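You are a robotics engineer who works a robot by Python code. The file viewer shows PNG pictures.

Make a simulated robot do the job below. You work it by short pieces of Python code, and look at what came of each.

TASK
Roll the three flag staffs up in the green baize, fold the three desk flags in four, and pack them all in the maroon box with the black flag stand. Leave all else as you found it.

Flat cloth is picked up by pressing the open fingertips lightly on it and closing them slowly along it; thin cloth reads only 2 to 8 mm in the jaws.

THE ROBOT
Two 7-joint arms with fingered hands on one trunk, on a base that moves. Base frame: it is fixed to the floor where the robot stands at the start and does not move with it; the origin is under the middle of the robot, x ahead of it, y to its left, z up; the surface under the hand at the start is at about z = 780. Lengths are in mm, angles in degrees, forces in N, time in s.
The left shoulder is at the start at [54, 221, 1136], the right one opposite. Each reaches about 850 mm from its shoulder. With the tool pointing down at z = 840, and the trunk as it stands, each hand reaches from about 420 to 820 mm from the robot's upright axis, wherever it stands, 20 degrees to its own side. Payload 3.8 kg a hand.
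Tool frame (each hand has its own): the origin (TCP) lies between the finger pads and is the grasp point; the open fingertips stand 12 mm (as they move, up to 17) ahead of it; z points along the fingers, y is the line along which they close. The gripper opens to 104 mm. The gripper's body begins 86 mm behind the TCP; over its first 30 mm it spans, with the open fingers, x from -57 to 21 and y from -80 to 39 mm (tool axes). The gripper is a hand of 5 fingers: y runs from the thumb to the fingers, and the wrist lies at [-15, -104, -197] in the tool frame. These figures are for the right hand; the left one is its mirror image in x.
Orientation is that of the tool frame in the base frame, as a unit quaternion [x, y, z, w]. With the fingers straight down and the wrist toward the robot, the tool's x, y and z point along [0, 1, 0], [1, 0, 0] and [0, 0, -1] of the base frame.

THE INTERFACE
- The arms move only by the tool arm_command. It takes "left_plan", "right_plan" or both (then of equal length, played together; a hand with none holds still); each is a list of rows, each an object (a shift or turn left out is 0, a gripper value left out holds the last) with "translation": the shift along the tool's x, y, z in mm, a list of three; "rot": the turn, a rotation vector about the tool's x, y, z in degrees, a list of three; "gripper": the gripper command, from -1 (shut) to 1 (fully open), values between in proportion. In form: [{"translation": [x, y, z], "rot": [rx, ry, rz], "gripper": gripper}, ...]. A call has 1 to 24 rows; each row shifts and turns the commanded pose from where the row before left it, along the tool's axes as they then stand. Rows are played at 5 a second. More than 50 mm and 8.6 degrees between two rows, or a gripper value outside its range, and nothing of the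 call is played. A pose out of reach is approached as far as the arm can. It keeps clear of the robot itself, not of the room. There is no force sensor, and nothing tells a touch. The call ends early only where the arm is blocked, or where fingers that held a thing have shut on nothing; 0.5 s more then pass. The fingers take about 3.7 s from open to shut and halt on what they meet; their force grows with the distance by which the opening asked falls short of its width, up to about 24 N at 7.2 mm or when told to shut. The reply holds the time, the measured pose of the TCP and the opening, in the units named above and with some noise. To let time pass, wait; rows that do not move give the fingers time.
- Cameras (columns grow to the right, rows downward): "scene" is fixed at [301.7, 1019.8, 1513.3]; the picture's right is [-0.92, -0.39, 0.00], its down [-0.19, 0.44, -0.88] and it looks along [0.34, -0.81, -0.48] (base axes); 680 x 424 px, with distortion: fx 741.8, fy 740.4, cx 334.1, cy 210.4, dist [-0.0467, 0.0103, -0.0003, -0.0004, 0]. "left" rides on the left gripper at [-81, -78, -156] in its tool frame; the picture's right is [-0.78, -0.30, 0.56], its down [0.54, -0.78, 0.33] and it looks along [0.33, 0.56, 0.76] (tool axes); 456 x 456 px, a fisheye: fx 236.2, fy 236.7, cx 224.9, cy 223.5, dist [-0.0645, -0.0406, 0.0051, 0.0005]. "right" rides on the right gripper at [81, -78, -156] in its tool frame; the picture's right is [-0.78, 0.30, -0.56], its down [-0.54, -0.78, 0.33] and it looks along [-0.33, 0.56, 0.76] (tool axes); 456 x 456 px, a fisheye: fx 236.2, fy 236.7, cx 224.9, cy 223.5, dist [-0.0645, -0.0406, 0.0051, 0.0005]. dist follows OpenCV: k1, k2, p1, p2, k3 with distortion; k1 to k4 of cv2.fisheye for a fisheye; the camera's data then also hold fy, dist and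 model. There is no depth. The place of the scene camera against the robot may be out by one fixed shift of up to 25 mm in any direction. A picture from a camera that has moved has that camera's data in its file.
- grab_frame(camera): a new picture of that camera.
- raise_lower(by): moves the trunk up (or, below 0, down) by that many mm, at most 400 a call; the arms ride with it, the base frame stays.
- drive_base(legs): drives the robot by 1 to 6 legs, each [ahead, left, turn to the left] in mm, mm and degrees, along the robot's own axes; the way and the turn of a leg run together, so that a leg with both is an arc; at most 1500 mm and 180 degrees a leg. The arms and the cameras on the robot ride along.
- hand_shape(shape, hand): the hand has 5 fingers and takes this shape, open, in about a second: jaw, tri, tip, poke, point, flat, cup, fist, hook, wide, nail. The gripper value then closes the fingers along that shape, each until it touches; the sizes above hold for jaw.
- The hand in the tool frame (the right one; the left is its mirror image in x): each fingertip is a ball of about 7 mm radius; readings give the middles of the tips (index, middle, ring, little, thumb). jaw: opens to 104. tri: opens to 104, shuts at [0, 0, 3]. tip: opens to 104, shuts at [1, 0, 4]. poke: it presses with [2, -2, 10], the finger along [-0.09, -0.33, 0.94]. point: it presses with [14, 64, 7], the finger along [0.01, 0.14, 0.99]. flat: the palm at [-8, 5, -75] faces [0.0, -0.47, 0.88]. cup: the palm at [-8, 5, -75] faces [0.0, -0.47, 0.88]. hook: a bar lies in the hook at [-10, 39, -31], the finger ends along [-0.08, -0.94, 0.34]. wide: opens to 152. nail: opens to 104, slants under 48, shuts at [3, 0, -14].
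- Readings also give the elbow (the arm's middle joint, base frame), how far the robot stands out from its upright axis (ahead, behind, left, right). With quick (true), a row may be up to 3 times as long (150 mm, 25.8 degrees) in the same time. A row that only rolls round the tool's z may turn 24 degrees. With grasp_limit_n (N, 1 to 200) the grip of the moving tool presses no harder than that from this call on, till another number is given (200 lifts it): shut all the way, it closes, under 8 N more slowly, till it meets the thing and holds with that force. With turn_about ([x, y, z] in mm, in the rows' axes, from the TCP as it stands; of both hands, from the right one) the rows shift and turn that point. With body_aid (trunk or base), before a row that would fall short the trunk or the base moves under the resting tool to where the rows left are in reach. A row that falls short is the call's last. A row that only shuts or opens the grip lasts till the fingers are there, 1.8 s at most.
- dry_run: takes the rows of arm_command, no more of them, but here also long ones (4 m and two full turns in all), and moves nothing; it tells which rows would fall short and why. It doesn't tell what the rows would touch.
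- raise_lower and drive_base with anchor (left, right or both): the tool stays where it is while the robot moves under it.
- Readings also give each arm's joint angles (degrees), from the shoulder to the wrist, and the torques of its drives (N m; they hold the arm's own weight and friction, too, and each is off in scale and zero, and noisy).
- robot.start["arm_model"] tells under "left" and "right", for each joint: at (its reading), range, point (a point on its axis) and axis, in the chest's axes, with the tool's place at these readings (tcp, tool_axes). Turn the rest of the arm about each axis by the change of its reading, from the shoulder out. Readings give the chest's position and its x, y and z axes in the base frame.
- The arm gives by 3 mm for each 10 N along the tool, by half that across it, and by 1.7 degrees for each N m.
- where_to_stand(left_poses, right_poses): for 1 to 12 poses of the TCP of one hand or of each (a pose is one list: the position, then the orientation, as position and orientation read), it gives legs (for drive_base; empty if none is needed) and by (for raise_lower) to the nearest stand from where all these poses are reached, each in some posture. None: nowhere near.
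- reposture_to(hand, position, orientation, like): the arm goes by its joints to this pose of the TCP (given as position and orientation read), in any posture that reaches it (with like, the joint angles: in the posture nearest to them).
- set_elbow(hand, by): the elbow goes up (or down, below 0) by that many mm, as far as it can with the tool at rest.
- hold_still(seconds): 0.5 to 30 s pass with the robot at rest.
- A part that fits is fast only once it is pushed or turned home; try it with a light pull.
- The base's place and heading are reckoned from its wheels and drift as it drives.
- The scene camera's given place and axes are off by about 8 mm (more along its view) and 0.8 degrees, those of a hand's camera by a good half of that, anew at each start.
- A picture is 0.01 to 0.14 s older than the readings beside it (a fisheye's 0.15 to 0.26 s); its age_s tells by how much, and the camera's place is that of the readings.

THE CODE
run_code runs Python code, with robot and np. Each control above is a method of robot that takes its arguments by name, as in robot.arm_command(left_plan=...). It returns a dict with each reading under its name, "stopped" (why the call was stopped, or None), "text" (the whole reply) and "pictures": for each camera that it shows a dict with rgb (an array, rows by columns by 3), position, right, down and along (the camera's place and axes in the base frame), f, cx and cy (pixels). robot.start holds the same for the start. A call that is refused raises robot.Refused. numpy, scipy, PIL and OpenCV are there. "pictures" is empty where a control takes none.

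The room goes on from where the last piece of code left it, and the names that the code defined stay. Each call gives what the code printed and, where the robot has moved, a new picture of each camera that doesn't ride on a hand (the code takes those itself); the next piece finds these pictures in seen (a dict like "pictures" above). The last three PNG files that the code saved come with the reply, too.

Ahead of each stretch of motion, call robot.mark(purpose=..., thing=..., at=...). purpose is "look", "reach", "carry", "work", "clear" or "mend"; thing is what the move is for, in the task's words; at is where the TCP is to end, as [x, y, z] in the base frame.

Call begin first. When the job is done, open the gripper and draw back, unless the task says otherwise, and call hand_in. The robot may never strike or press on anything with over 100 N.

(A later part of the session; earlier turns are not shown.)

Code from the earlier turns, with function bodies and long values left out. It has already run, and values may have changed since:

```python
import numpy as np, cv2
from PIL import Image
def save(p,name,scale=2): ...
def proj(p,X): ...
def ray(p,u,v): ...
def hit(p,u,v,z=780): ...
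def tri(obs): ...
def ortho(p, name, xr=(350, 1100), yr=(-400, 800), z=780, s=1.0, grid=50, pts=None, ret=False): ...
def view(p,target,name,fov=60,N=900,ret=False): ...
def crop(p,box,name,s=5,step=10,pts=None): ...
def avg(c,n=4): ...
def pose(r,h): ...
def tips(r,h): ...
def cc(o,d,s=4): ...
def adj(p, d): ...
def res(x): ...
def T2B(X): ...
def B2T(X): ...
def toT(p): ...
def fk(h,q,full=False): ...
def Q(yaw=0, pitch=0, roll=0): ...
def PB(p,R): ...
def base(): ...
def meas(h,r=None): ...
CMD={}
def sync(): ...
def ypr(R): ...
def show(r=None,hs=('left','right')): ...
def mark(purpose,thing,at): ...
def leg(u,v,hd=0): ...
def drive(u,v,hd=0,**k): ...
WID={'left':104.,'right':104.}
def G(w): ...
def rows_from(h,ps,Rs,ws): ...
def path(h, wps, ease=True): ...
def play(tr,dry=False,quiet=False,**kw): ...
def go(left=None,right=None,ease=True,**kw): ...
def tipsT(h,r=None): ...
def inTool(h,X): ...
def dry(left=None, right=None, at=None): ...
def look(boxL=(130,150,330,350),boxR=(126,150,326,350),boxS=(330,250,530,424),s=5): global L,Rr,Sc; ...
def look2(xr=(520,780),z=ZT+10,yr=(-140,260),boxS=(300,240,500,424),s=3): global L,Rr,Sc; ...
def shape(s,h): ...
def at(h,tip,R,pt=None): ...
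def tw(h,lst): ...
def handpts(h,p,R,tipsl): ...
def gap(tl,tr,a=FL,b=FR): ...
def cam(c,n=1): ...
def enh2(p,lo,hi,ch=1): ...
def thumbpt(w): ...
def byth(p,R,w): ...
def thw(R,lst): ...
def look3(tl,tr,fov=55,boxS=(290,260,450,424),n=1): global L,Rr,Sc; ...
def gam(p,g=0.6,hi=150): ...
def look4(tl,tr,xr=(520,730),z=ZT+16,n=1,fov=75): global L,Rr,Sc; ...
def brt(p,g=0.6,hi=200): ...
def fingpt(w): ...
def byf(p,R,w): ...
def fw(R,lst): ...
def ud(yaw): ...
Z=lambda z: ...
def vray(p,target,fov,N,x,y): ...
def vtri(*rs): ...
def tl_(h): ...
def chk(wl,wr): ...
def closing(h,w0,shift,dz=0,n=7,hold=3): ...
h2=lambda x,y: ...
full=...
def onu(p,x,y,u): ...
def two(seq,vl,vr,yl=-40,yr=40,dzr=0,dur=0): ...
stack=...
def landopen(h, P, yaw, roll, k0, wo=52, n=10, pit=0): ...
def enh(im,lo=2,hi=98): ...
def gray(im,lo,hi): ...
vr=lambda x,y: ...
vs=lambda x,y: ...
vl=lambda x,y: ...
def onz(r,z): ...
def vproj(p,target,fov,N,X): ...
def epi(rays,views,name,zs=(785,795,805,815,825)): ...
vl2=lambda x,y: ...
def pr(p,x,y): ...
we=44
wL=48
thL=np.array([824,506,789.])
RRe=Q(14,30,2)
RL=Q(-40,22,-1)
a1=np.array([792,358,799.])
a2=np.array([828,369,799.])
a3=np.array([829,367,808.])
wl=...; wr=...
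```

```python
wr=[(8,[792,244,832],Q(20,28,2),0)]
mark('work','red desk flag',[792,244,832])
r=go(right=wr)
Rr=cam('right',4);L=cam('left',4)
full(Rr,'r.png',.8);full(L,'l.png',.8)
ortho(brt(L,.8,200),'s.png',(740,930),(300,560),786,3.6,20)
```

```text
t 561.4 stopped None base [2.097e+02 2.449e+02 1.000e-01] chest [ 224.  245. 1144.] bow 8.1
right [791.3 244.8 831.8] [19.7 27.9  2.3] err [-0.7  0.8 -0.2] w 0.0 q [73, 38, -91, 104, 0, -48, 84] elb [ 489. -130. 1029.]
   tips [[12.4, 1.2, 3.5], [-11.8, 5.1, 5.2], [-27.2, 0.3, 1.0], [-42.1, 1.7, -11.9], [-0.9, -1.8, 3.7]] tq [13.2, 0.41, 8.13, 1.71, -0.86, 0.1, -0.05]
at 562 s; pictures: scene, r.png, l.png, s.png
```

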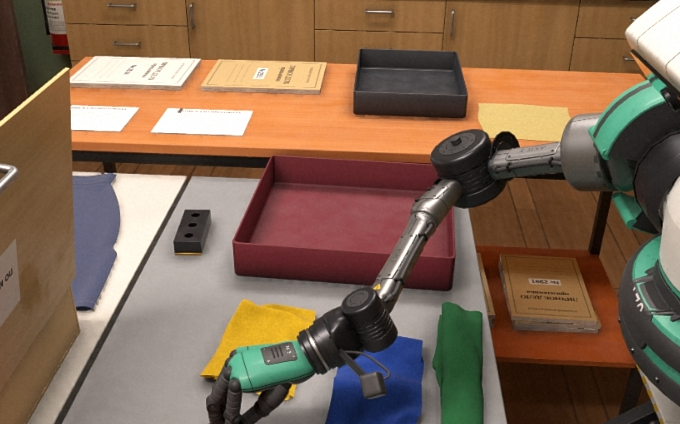

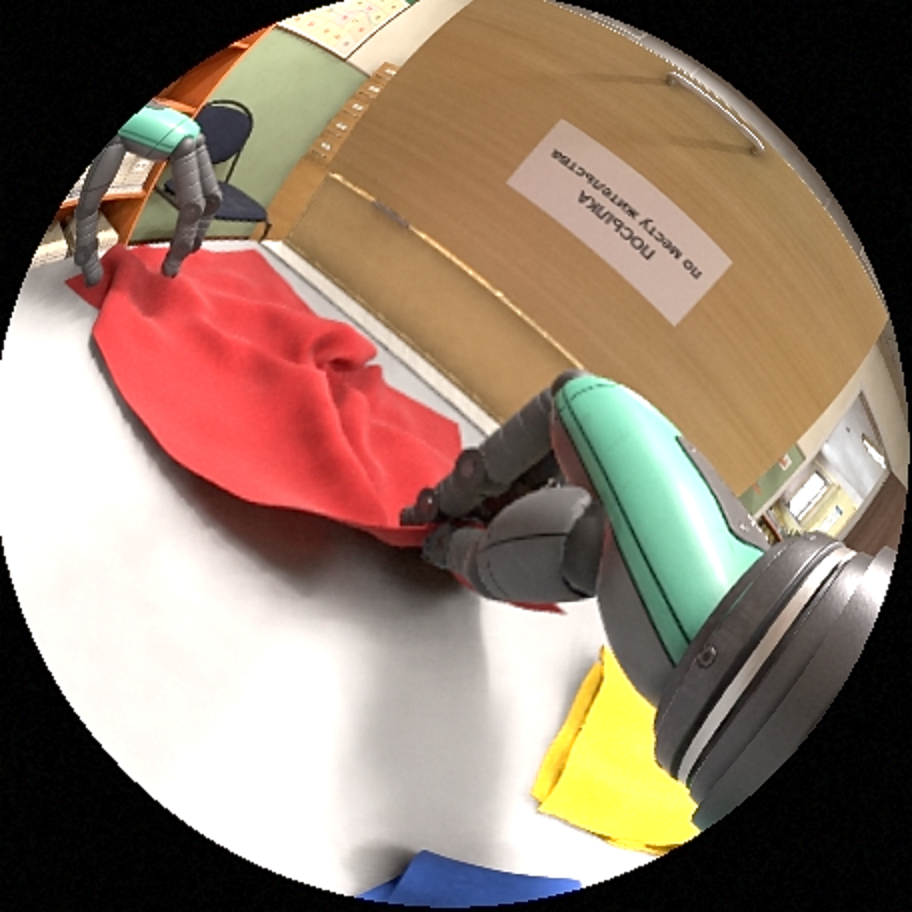

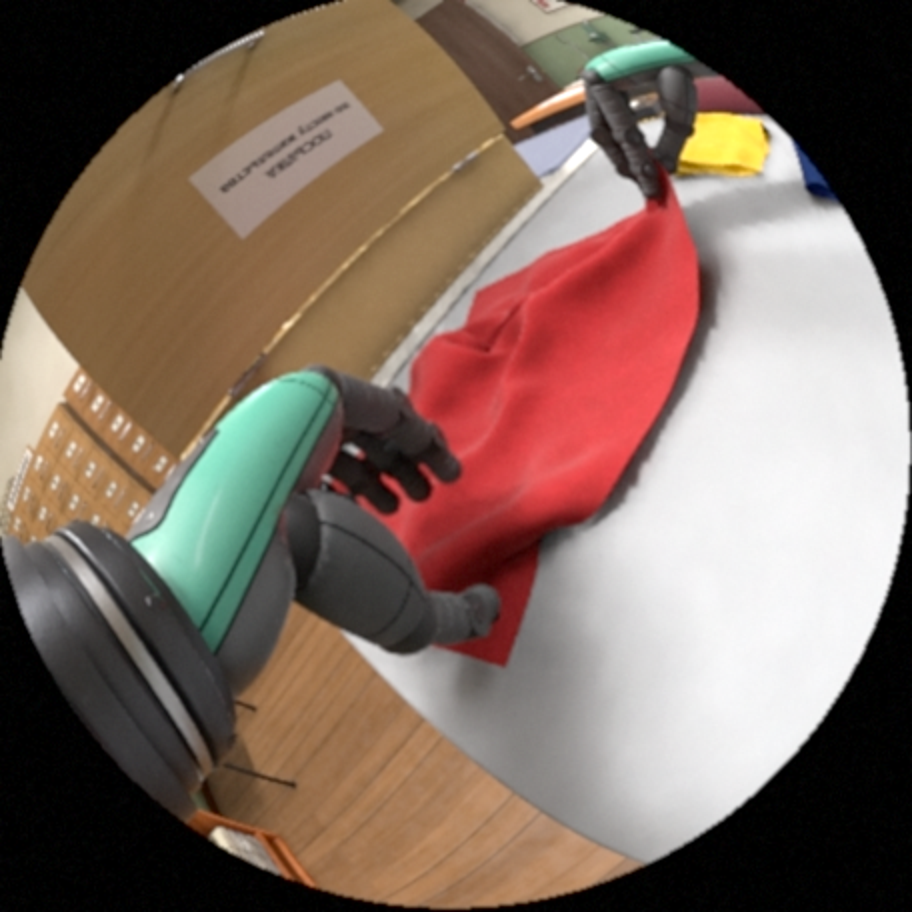

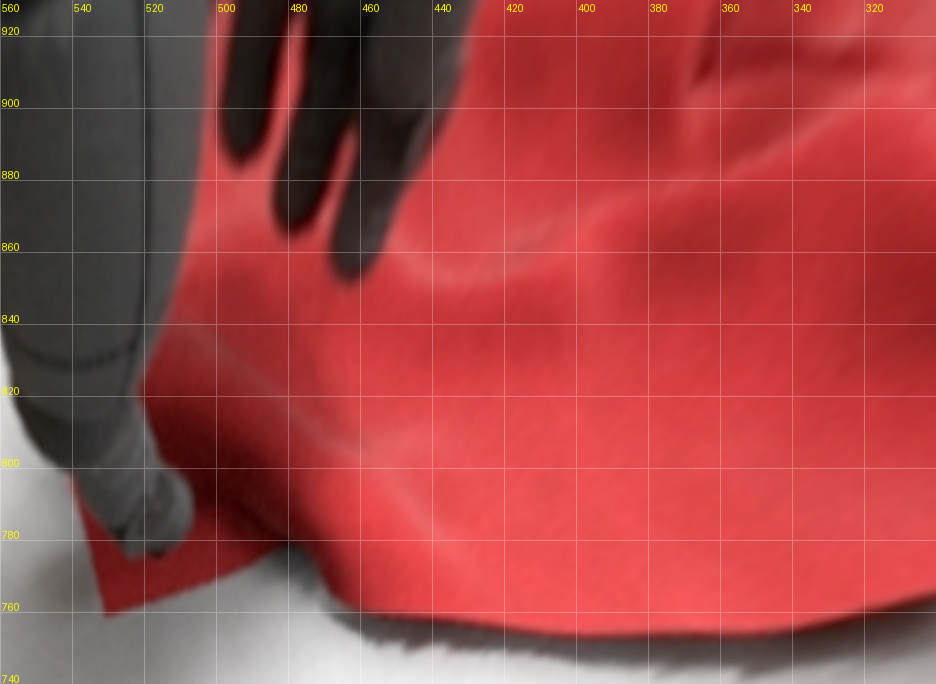

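```python
T=[775,465,795]
def oray(p,u,v,z): 
    w=np.array([u,v,z],float)-p['position'];return p['position'],w/np.linalg.norm(w)
rr=[oray(L,778,477,786),oray(L,766,468,786),oray(L,759,455,786),oray(L,755,410,786),oray(L,759,531,786)]
epi(rr,[(brt(L,.8,200),T,36,750),(brt(Rr,.8,200),T,26,750)],'s.png')
for r_ in rr: print([onz(r_,z).tolist() for z in (795,805,815)])
```

```text
[[770.0, 480.0, 795.0], [761.0, 483.0, 805.0], [752.0, 486.0, 815.0]]
[[759.0, 472.0, 795.0], [750.0, 475.0, 805.0], [742.0, 479.0, 815.0]]
[[752.0, 459.0, 795.0], [744.0, 464.0, 805.0], [737.0, 469.0, 815.0]]
[[748.0, 417.0, 795.0], [741.0, 425.0, 805.0], [734.0, 433.0, 815.0]]
[[752.0, 530.0, 795.0], [744.0, 530.0, 805.0], [737.0, 529.0, 815.0]]
at 562 s; pictures: s.png
```

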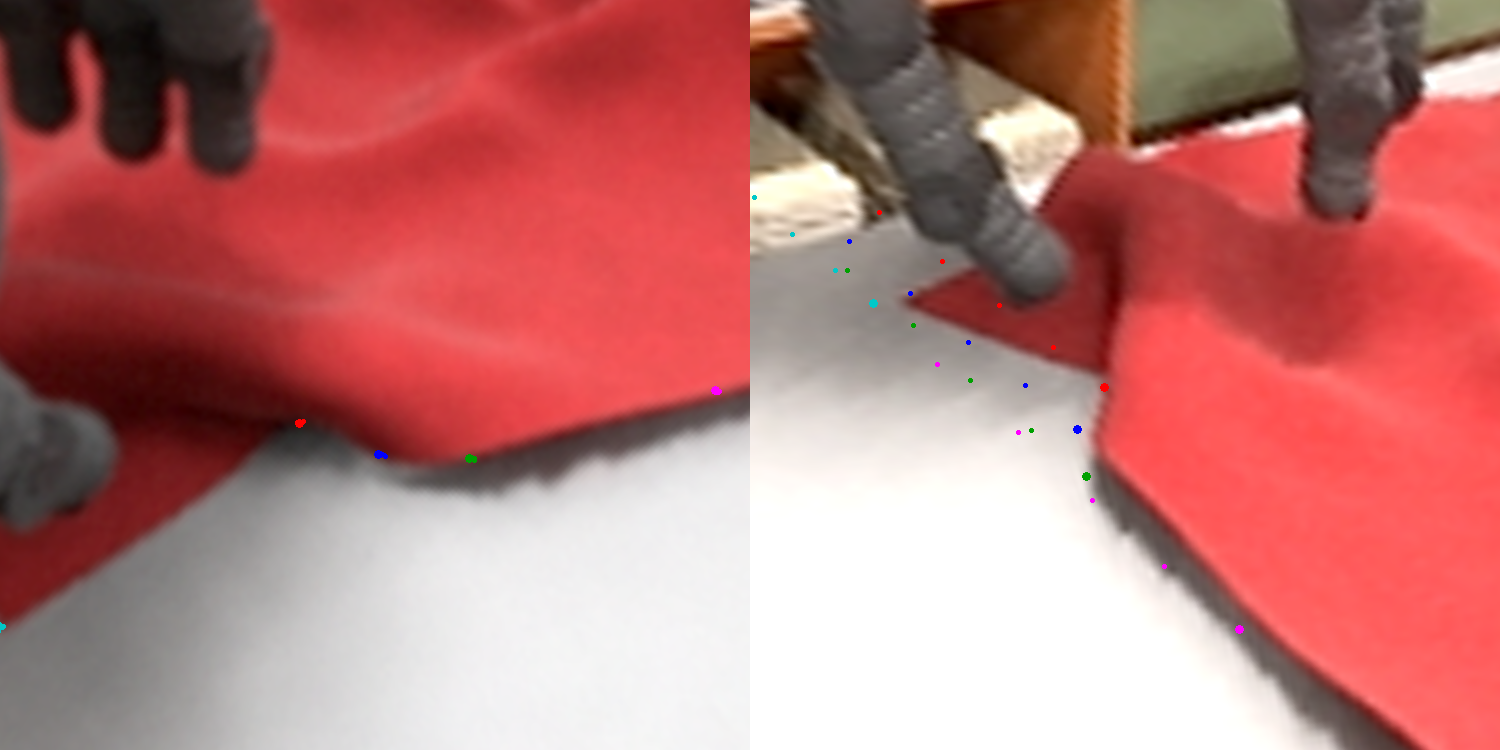

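```python
t3=np.array([745,513,787.8])
RL3=Q(-22,18,-1)
wl=[(7,byth(t3,RL3,46),RL3,46)]
wr=[(7,[775,246,832],None,0)]
mark('work','red desk flag',byth(t3,RL3,46))
r=go(left=wl,right=wr)
L=cam('left',4)
ortho(brt(L,.8,200),'s.png',(700,890),(380,580),785,4,20,pts=[list(t) for t in tipsT('left')])
```

```text
t 563.4 stopped None base [2.097e+02 2.449e+02 1.000e-01] chest [ 224.  245. 1144.] bow 8.2
left [772.1 502.6 802.8] [-22.4  18.   -0.9] err [0.9 0.2 3.2] w 46.8 q [46, 69, -59, 105, 48, -23, 26] elb [ 351.  730. 1047.]
   tips [[-6.1, 31.0, 3.9], [11.1, 29.2, 4.1], [28.6, 31.3, 0.1], [41.4, 32.9, -11.9], [-0.3, -29.4, 3.2]] tq [7.29, 7.19, 5.67, 1.97, -0.02, 0.02, -0.29]
right [775.  246.8 832.1] [19.7 28.   2.2] err [0.  0.8 0.1] w 0.0 q [72, 38, -91, 108, -1, -50, 84] elb [ 485. -134. 1025.]
   tips [[12.4, 1.2, 3.5], [-11.8, 5.1, 5.2], [-27.2, 0.3, 1.0], [-42.1, 1.7, -11.9], [-0.9, -1.8, 3.7]] tq [12.94, 0.79, 7.9, 2.0, -0.72, 0.21, -0.1]
at 563 s; pictures: scene, s.png
```

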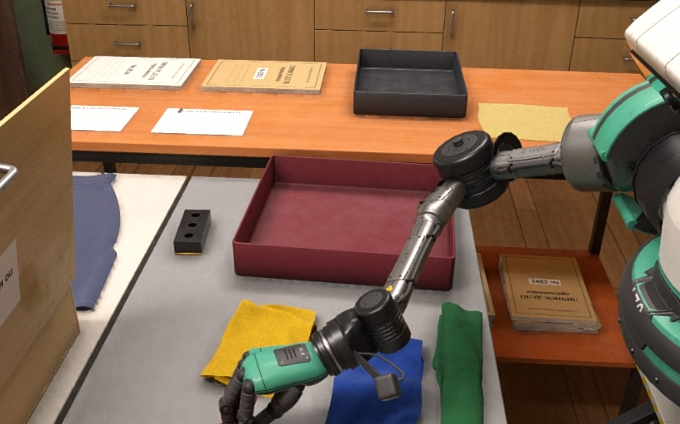

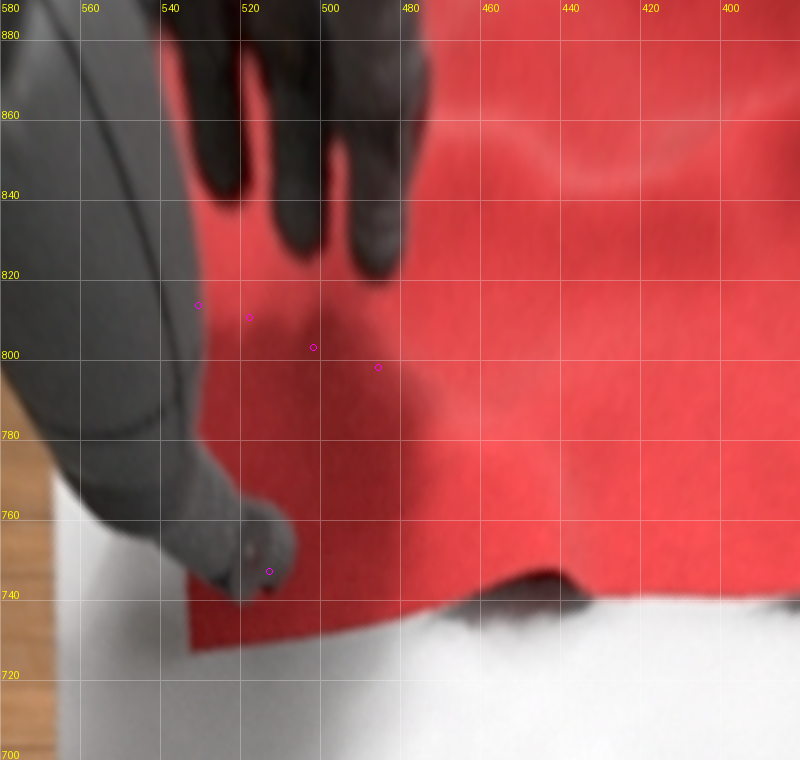

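```python
wL=48
def Ri(k): return Q(-22+6*k/5,18-17.2*k/5,-1)
t3=np.array([745,513,787.8])
P=byth(t3,Ri(5),wL)
wl=[(k,byth(t3,Ri(k),wL),Ri(k),wL) for k in range(1,6)]+[(6,P,None,wL),(14,P+Z(-.6),None,21)]
if chk(wl,None):
    mark('reach','red desk flag',P)
    r=go(left=wl,ease=False)
    Rr=cam('right',2);L=cam('left',3)
    a=view(brt(Rr,.8,200),meas('left')[0],'',22,700,True);b=view(brt(L,.7,180),meas('left')[0],'',50,700,True)
    Image.fromarray(np.hstack([b,a])).save('l.png')
```

```text
min gap 144.0 reach True
t 568.0 stopped None base [2.097e+02 2.449e+02 1.000e-01] chest [ 224.  245. 1144.] bow 8.2
left [776.  504.4 792.6] [-16.2   1.1  -0.8] err [ 0.7 -0.   2.5] w 16.2 q [55, 61, -61, 99, 55, -47, 24] elb [ 391.  709. 1035.]
   tips [[-6.2, 11.1, 3.1], [11.2, 14.2, 3.0], [28.4, 12.3, 0.0], [41.8, 13.5, -11.7], [-1.0, -9.0, 2.0]] tq [9.46, 6.25, 6.48, 2.07, -0.11, 0.11, -0.26]
at 569 s; pictures: scene, l.png
```

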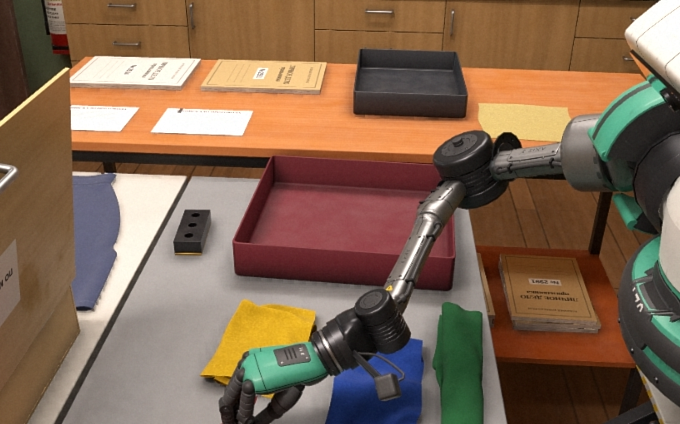

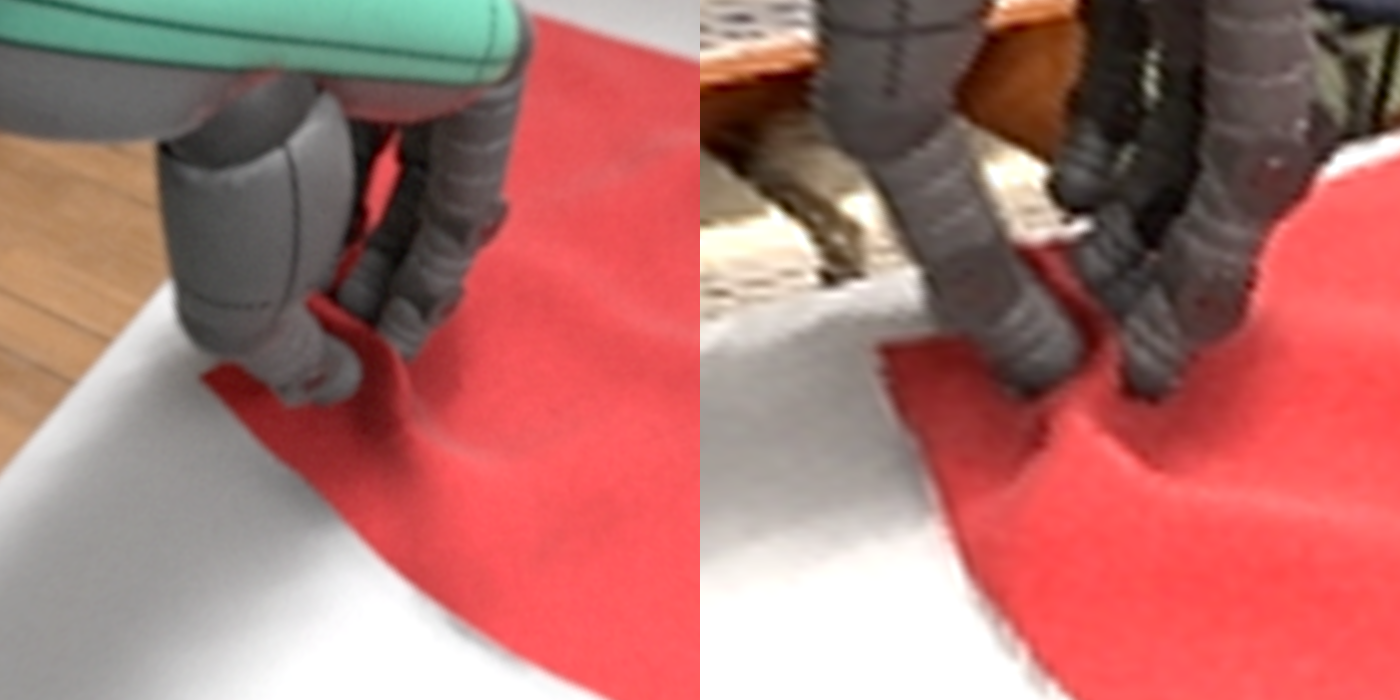

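```python
p=CMD['left'][0]
r=go(left=[(4,p+Z(.5),None,0),(6,p+Z(2),None,0)],ease=False,grasp_limit_n=16)
wl=[(3,p+[-2,0,20],None,0),(9,[755,502,900],Q(-18,6,-2),0),(18,[690,500,1035],Q(-22,10,-2),0)]
wr=[(3,[772,243,848],None,0),(9,[755,234,932],Q(18,26,2),0),(18,[690,226,1070],Q(16,24,2),0)]
if chk(wl,wr):
    mark('work','red desk flag',[690,226,1070])
    r=go(left=wl,right=wr)
    Rr=cam('right',3);L=cam('left',3);Sc=cam('scene',3)
    full(Rr,'r.png',.8);full(L,'l.png',.8)
```

```text
t 570.3 stopped None base [2.097e+02 2.449e+02 1.000e-01] chest [ 224.  245. 1144.] bow 8.2
left [775.7 504.5 792.9] [-16.2   1.   -0.9] err [0.4 0.1 0.8] w 8.1 q [55, 61, -61, 99, 55, -47, 24] elb [ 391.  709. 1035.]
   tips [[-5.8, 10.5, 3.1], [11.0, 11.0, 3.7], [28.3, 7.9, 0.9], [41.9, 9.0, -12.0], [-1.0, -4.4, 1.9]] tq [10.25, 6.36, 7.17, 2.23, -0.07, 0.36, -0.27]
min gap 145.0 reach True
t 574.4 stopped None base [2.097e+02 2.449e+02 1.000e-01] chest [ 224.  245. 1144.] bow 8.2
left [ 690.4  500.6 1034. ] [-21.8   9.6  -2.1] err [ 0.4  0.6 -1. ] w 8.2 q [66, 85, -43, 126, 83, -58, 22] elb [ 310.  756. 1133.]
   tips [[-7.0, 9.8, 2.5], [11.0, 11.0, 3.7], [28.3, 7.9, 0.9], [41.9, 9.0, -12.0], [-0.7, -3.4, 0.8]] tq [7.94, 5.03, 7.98, -0.89, -0.21, 0.66, -0.26]
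right [ 689.6  226.2 1069.7] [16.3 23.8  1.9] err [-0.4  0.2 -0.3] w 0.0 q [98, 46, -76, 133, 42, -78, 73] elb [ 489. -164. 1144.]
   tips [[12.4, 1.2, 3.5], [-11.8, 5.1, 5.2], [-27.2, 0.3, 1.0], [-42.1, 1.7, -11.9], [-0.9, -1.8, 3.7]] tq [11.46, 0.77, 7.45, -1.86, -0.95, 0.36, -0.14]
at 575 s; pictures: scene, r.png, l.png
```

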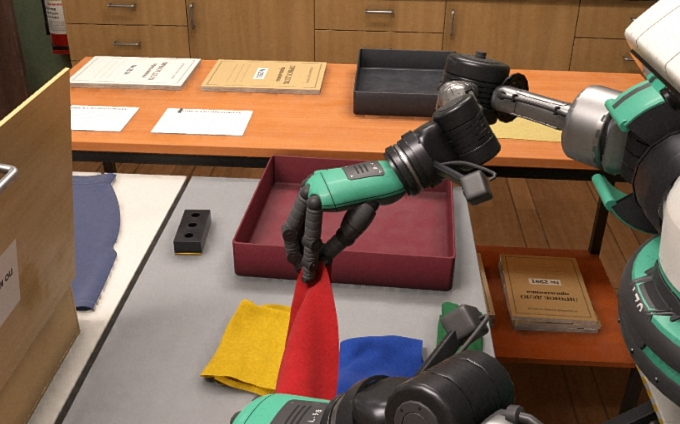

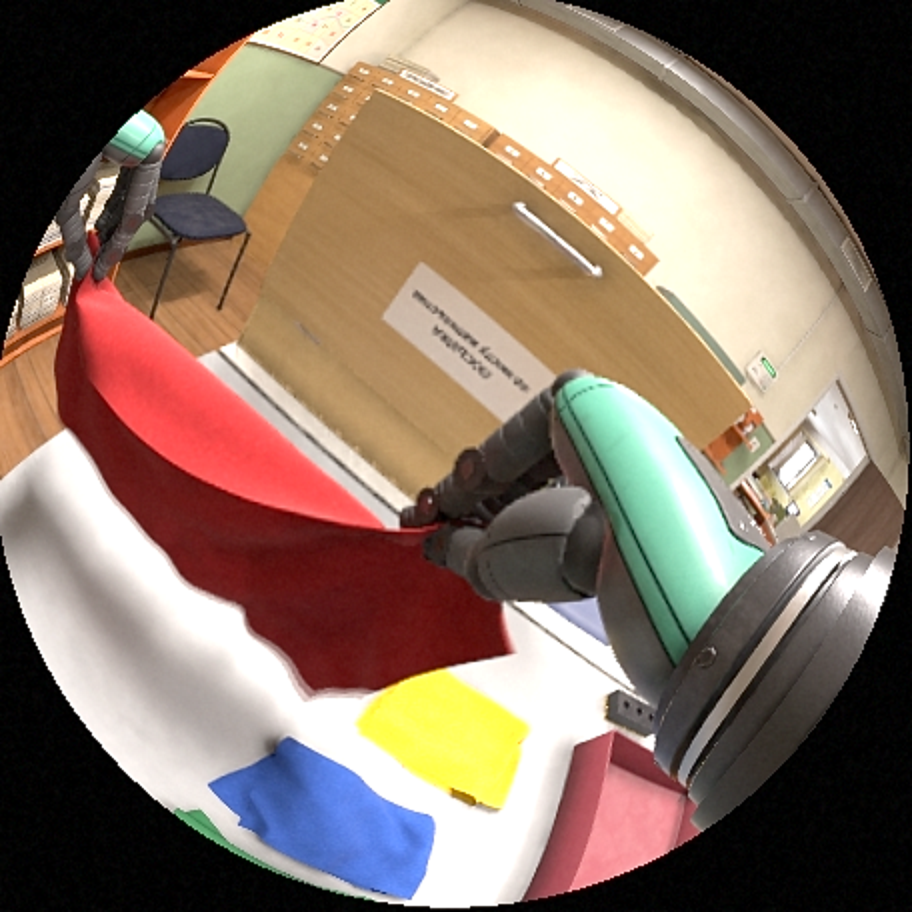

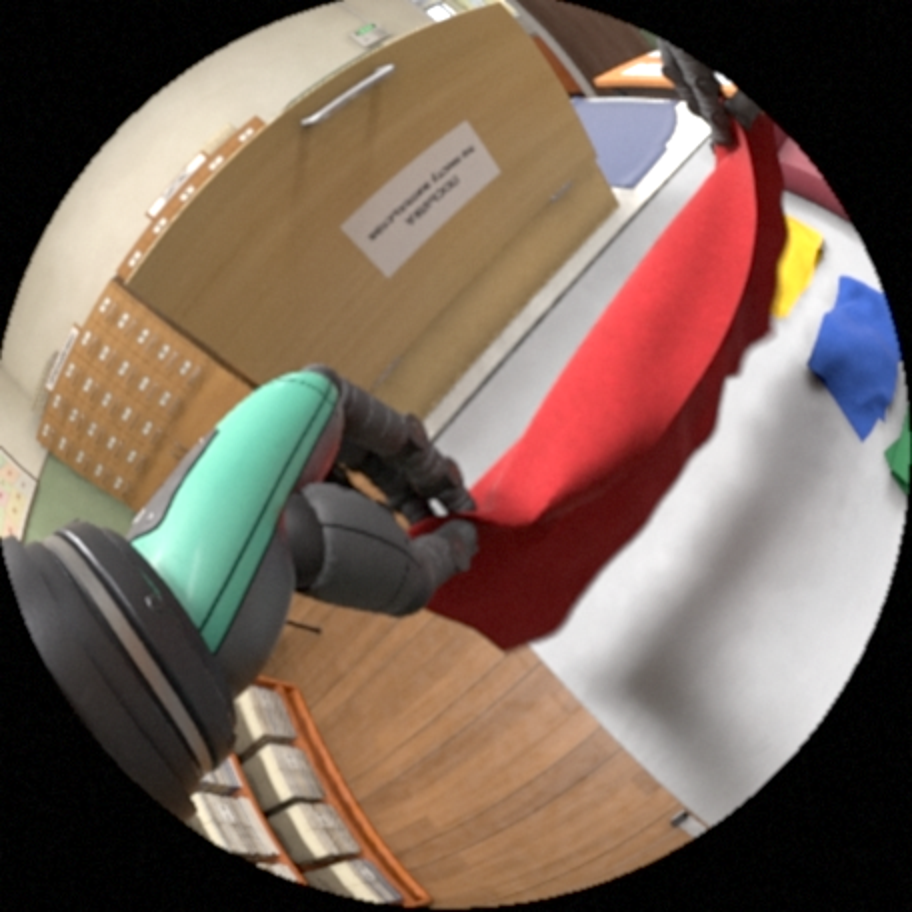

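```python
Rr=cam('right',3);L=cam('left',3)
print(tri([(Rr,*h2(62,425)),(L,*h2(508,651))]),tri([(Rr,*h2(313,691)),(L,*h2(772,322))]))
zs=(800,825,850,875,900)
epi([pr(L,508,651),pr(L,550,635),pr(L,660,500)],[(brt(L,.7,200),[700,480,880],70,700),(brt(Rr,.7,200),[700,480,880],50,700)],'l.png',zs)
epi([pr(Rr,313,691),pr(Rr,385,688),pr(Rr,515,652),pr(Rr,243,607)],[(brt(Rr,.7,200),[700,220,900],70,700),(brt(L,.7,200),[700,220,920],50,700)],'r.png',zs)
for z in zs: print(z,onz(pr(L,508,651),z),onz(pr(Rr,313,691),z),onz(pr(Rr,243,607),z))
```

```text
(array([755.77892053, 591.13416003, 761.86775679]), [np.float64(8.2), np.float64(8.2)]) (array([710.94447723, 196.56405479, 850.28272808]), [np.float64(4.5), np.float64(4.5)])
800 [747. 581. 800.] [731. 188. 800.] [756. 283. 800.]
825 [735. 574. 825.] [718. 192. 825.] [742. 282. 825.]
850 [723. 566. 850.] [706. 197. 850.] [728. 280. 850.]
875 [711. 559. 875.] [694. 202. 875.] [714. 279. 875.]
900 [699. 552. 900.] [682. 207. 900.] [700. 277. 900.]
at 576 s; pictures: l.png, r.png
```

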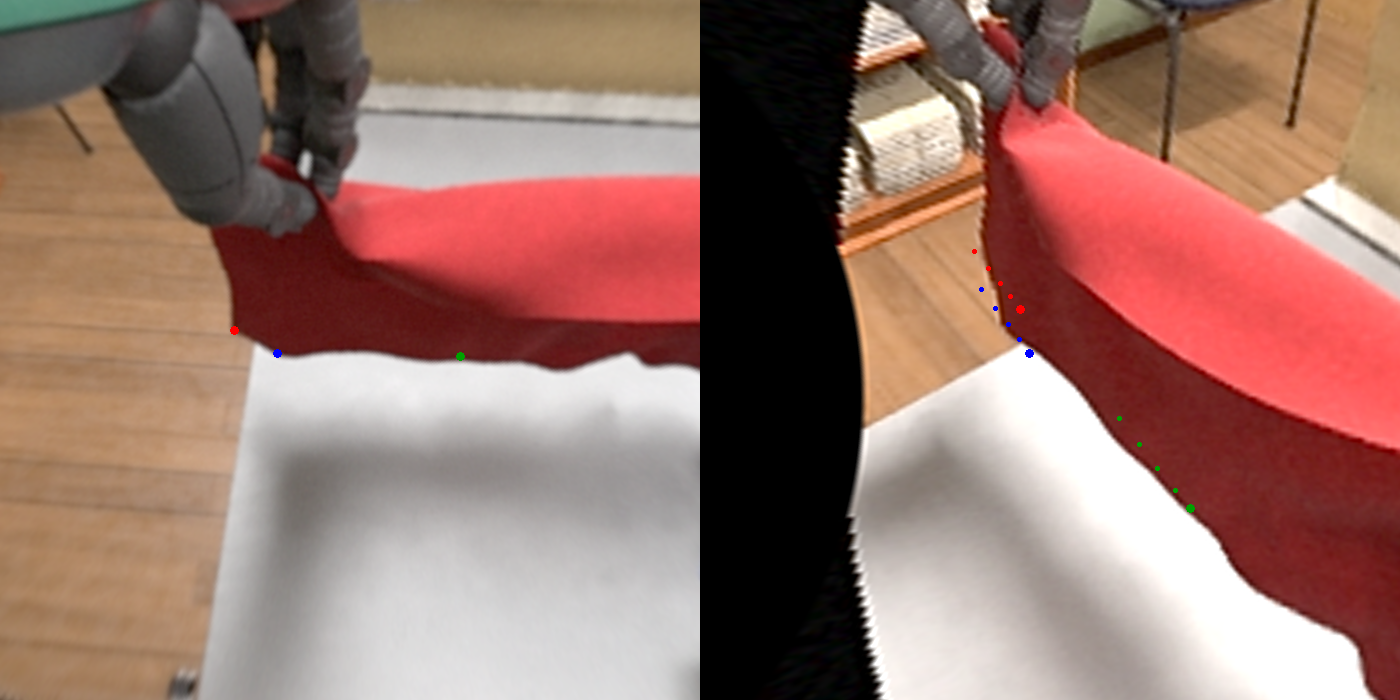

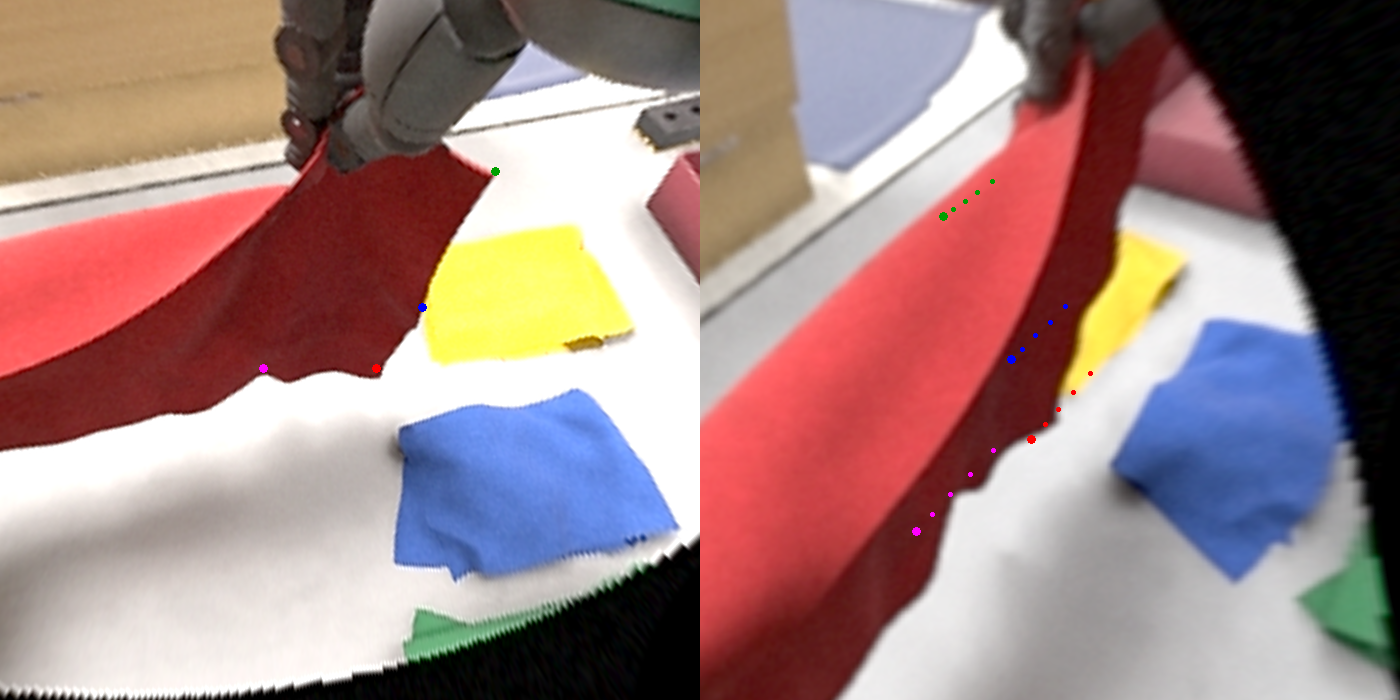

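```python
seq=[(4,682,1000,10),(7,715,982,10),(11,775,966,10),(15,815,925,10),(19,838,880,8)]
wl=[(k,[u,470,z],Q(-22,pt,-2),0) for k,u,z,pt in seq]
wr=[(k,[u+d,195,z+dz],Q(16,24,2),0) for (k,u,z,pt),d,dz in zip(seq,(0,0,4,8,10),(36,34,34,30,28))]
if chk(wl,wr):
    mark('work','red desk flag',[848,195,908])
    r=go(left=wl,right=wr)
    Rr=cam('right',3);L=cam('left',3)
    full(Rr,'r.png',.8);full(L,'l.png',.8)
    def maps(ur=(690,950),vr=(-140,340),z=785,g=.9,hi=230):
        ortho(brt(L,g,hi),'a.png',ur,vr,z,2,20);ortho(brt(Rr,g,hi),'b.png',ur,vr,z,2,20);stack(['a.png','b.png'],'s.png')
    maps((680,940),(100,580),785,.75,200)
```

```text
min gap 161.0 reach True
t 581.2 stopped None base [2.097e+02 2.449e+02 1.000e-01] chest [ 224.  245. 1144.] bow 8.2
left [838.  470.4 879.5] [-22.    8.2  -2. ] err [ 0.   0.4 -0.5] w 8.2 q [65, 54, -58, 92, 64, -49, 13] elb [ 430.  688. 1045.]
   tips [[-7.0, 9.8, 2.5], [11.0, 9.4, 3.1], [28.3, 7.9, 0.9], [41.9, 9.0, -12.0], [-0.7, -3.4, 0.8]] tq [13.76, 4.65, 8.55, 2.77, -0.18, 0.74, -0.21]
right [847.4 194.7 908.7] [16.  24.   2.2] err [-0.6 -0.3  0.7] w 0.0 q [83, 41, -86, 101, 24, -47, 68] elb [ 496. -144. 1075.]
   tips [[12.4, 1.2, 3.5], [-11.8, 5.1, 5.2], [-27.2, 0.3, 1.0], [-42.1, 1.7, -11.9], [-0.9, -1.8, 3.7]] tq [14.98, 1.19, 8.9, 0.85, -0.65, 0.46, -0.12]
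at 581 s; pictures: scene, r.png, l.png, s.png
```

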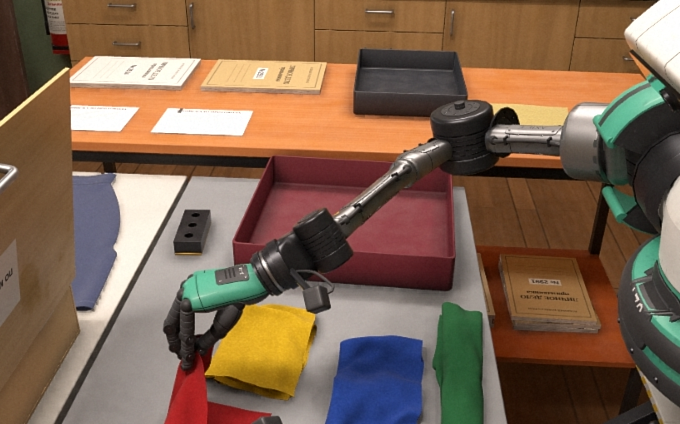

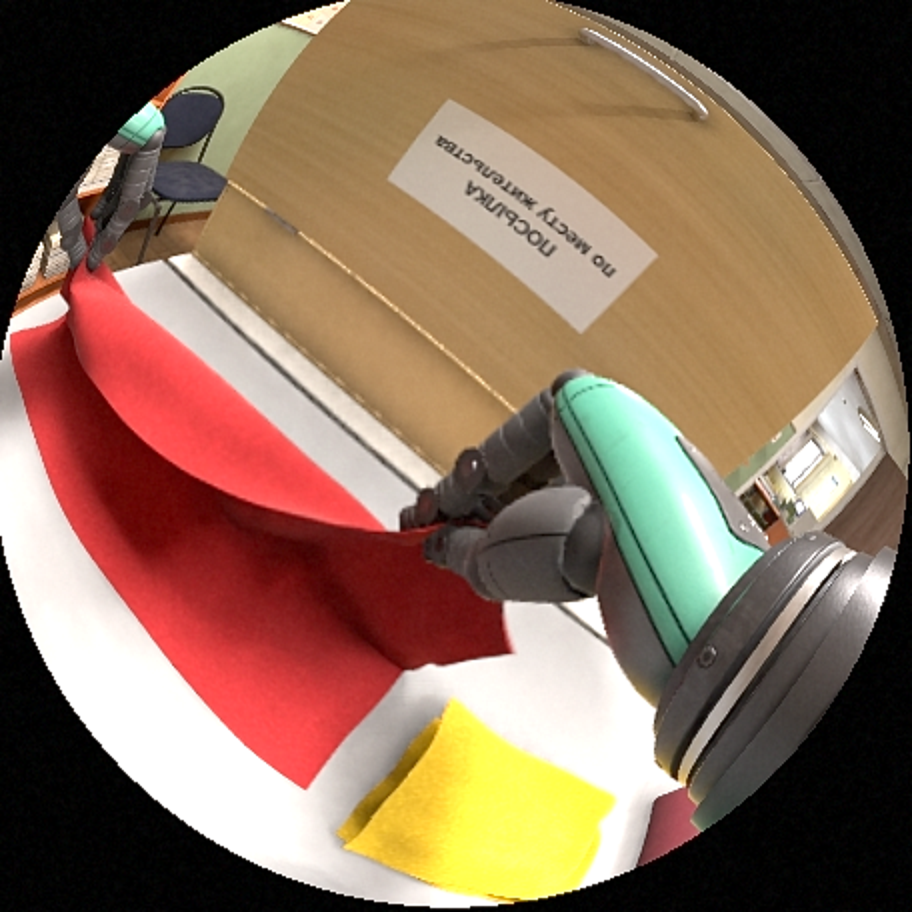

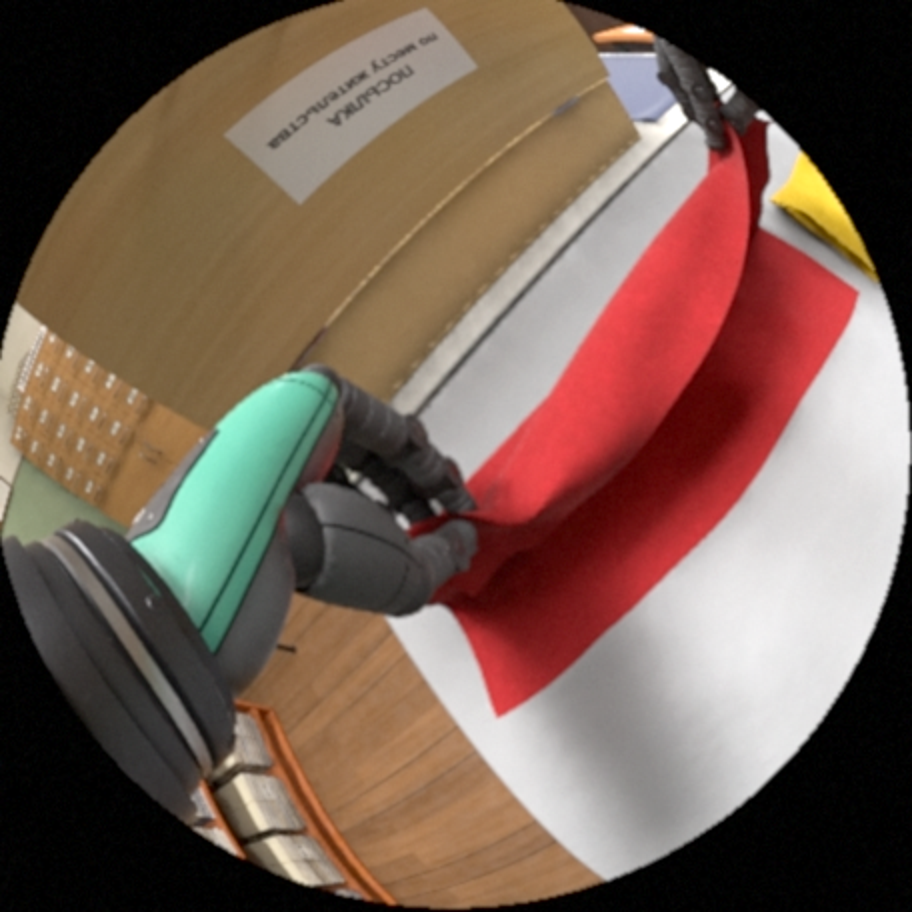

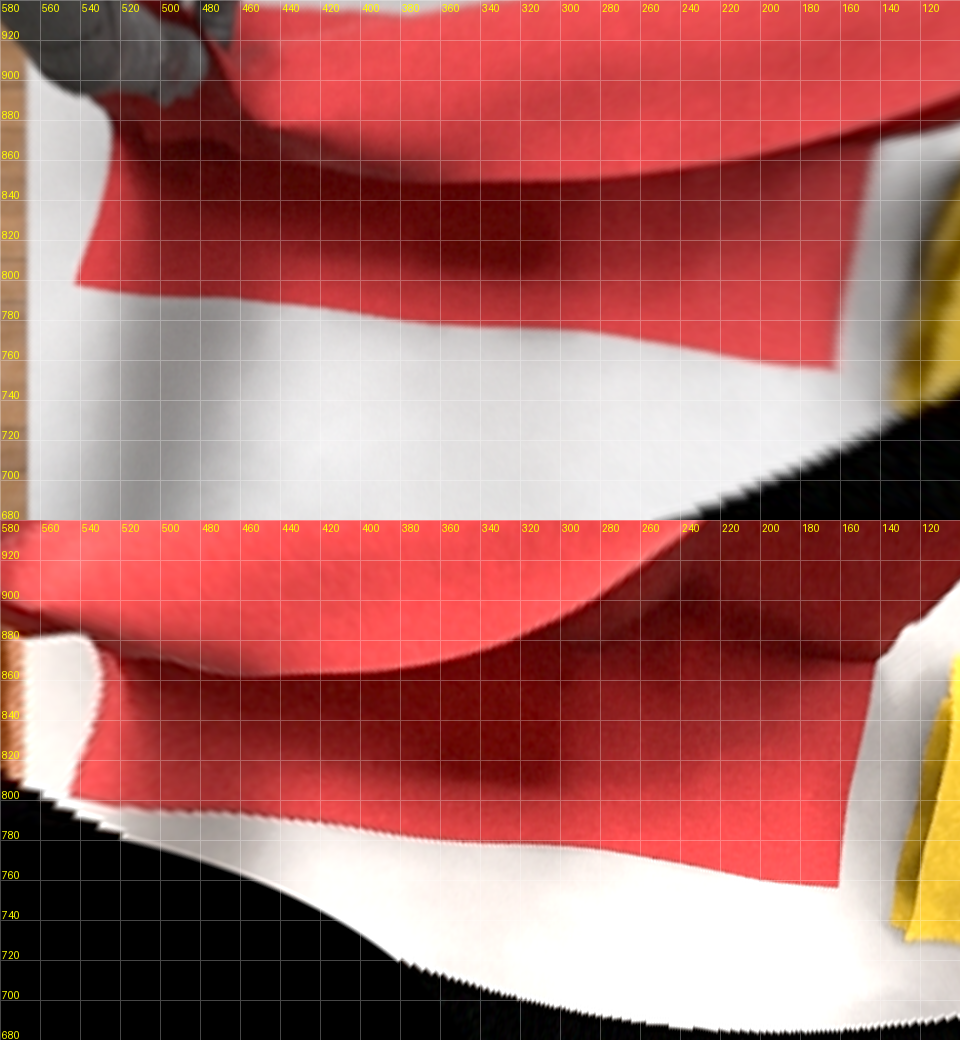

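```python
import inspect
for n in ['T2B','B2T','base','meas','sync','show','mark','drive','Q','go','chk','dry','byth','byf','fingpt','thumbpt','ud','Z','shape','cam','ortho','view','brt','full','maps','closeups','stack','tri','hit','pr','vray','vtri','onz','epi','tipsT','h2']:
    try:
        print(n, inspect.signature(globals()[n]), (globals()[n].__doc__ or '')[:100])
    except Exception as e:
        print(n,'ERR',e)
show()
print(CMD, WID)
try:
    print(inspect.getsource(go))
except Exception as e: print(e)
```

```text
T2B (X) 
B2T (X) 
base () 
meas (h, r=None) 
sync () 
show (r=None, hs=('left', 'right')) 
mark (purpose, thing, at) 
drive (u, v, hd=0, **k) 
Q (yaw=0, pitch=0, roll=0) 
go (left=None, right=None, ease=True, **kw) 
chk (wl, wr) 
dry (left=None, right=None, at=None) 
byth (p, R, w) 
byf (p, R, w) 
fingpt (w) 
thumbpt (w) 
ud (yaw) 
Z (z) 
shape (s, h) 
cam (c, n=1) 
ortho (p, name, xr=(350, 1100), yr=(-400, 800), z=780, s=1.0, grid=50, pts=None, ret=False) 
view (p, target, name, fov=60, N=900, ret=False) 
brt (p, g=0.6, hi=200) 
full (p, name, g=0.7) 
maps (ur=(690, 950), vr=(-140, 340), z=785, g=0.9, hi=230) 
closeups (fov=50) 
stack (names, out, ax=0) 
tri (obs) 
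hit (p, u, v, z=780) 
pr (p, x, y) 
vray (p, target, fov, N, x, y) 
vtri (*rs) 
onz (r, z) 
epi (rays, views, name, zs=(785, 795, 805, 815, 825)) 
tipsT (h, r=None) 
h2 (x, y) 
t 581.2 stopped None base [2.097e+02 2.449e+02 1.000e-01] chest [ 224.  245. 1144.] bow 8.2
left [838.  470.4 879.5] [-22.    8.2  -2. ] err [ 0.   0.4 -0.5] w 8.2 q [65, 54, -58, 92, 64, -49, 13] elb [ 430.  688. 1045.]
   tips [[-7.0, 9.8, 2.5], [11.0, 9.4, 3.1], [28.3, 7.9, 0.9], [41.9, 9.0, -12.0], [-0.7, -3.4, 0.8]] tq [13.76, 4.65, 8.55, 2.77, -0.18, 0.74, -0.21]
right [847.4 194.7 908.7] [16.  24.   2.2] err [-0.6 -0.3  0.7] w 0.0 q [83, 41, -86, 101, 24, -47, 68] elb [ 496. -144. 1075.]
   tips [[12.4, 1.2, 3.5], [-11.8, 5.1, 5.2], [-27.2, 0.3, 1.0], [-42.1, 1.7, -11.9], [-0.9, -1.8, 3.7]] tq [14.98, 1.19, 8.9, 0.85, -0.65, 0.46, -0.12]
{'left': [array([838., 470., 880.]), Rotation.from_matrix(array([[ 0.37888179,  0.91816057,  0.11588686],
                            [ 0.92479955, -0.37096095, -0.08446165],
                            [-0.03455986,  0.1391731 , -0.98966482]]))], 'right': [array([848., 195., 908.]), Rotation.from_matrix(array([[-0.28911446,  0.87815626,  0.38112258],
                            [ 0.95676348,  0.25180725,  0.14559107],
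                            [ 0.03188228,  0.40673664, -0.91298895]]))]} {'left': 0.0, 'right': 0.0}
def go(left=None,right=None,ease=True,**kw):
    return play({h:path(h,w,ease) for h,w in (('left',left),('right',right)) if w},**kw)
at 581 s; pictures: none, as the robot has not moved
```

```python
Rr=cam('right',2);L=cam('left',2);Sc=cam('scene',2)
full(L,'a.png');full(Rr,'b.png');stack(['a.png','b.png'],'f.png',1)
maps((680,1020),(80,620),785)
Image.fromarray(Sc['rgb']).resize((1360,848),Image.BICUBIC).save('sc.png')
```

```text
at 581 s; pictures: f.png, s.png, sc.png
```

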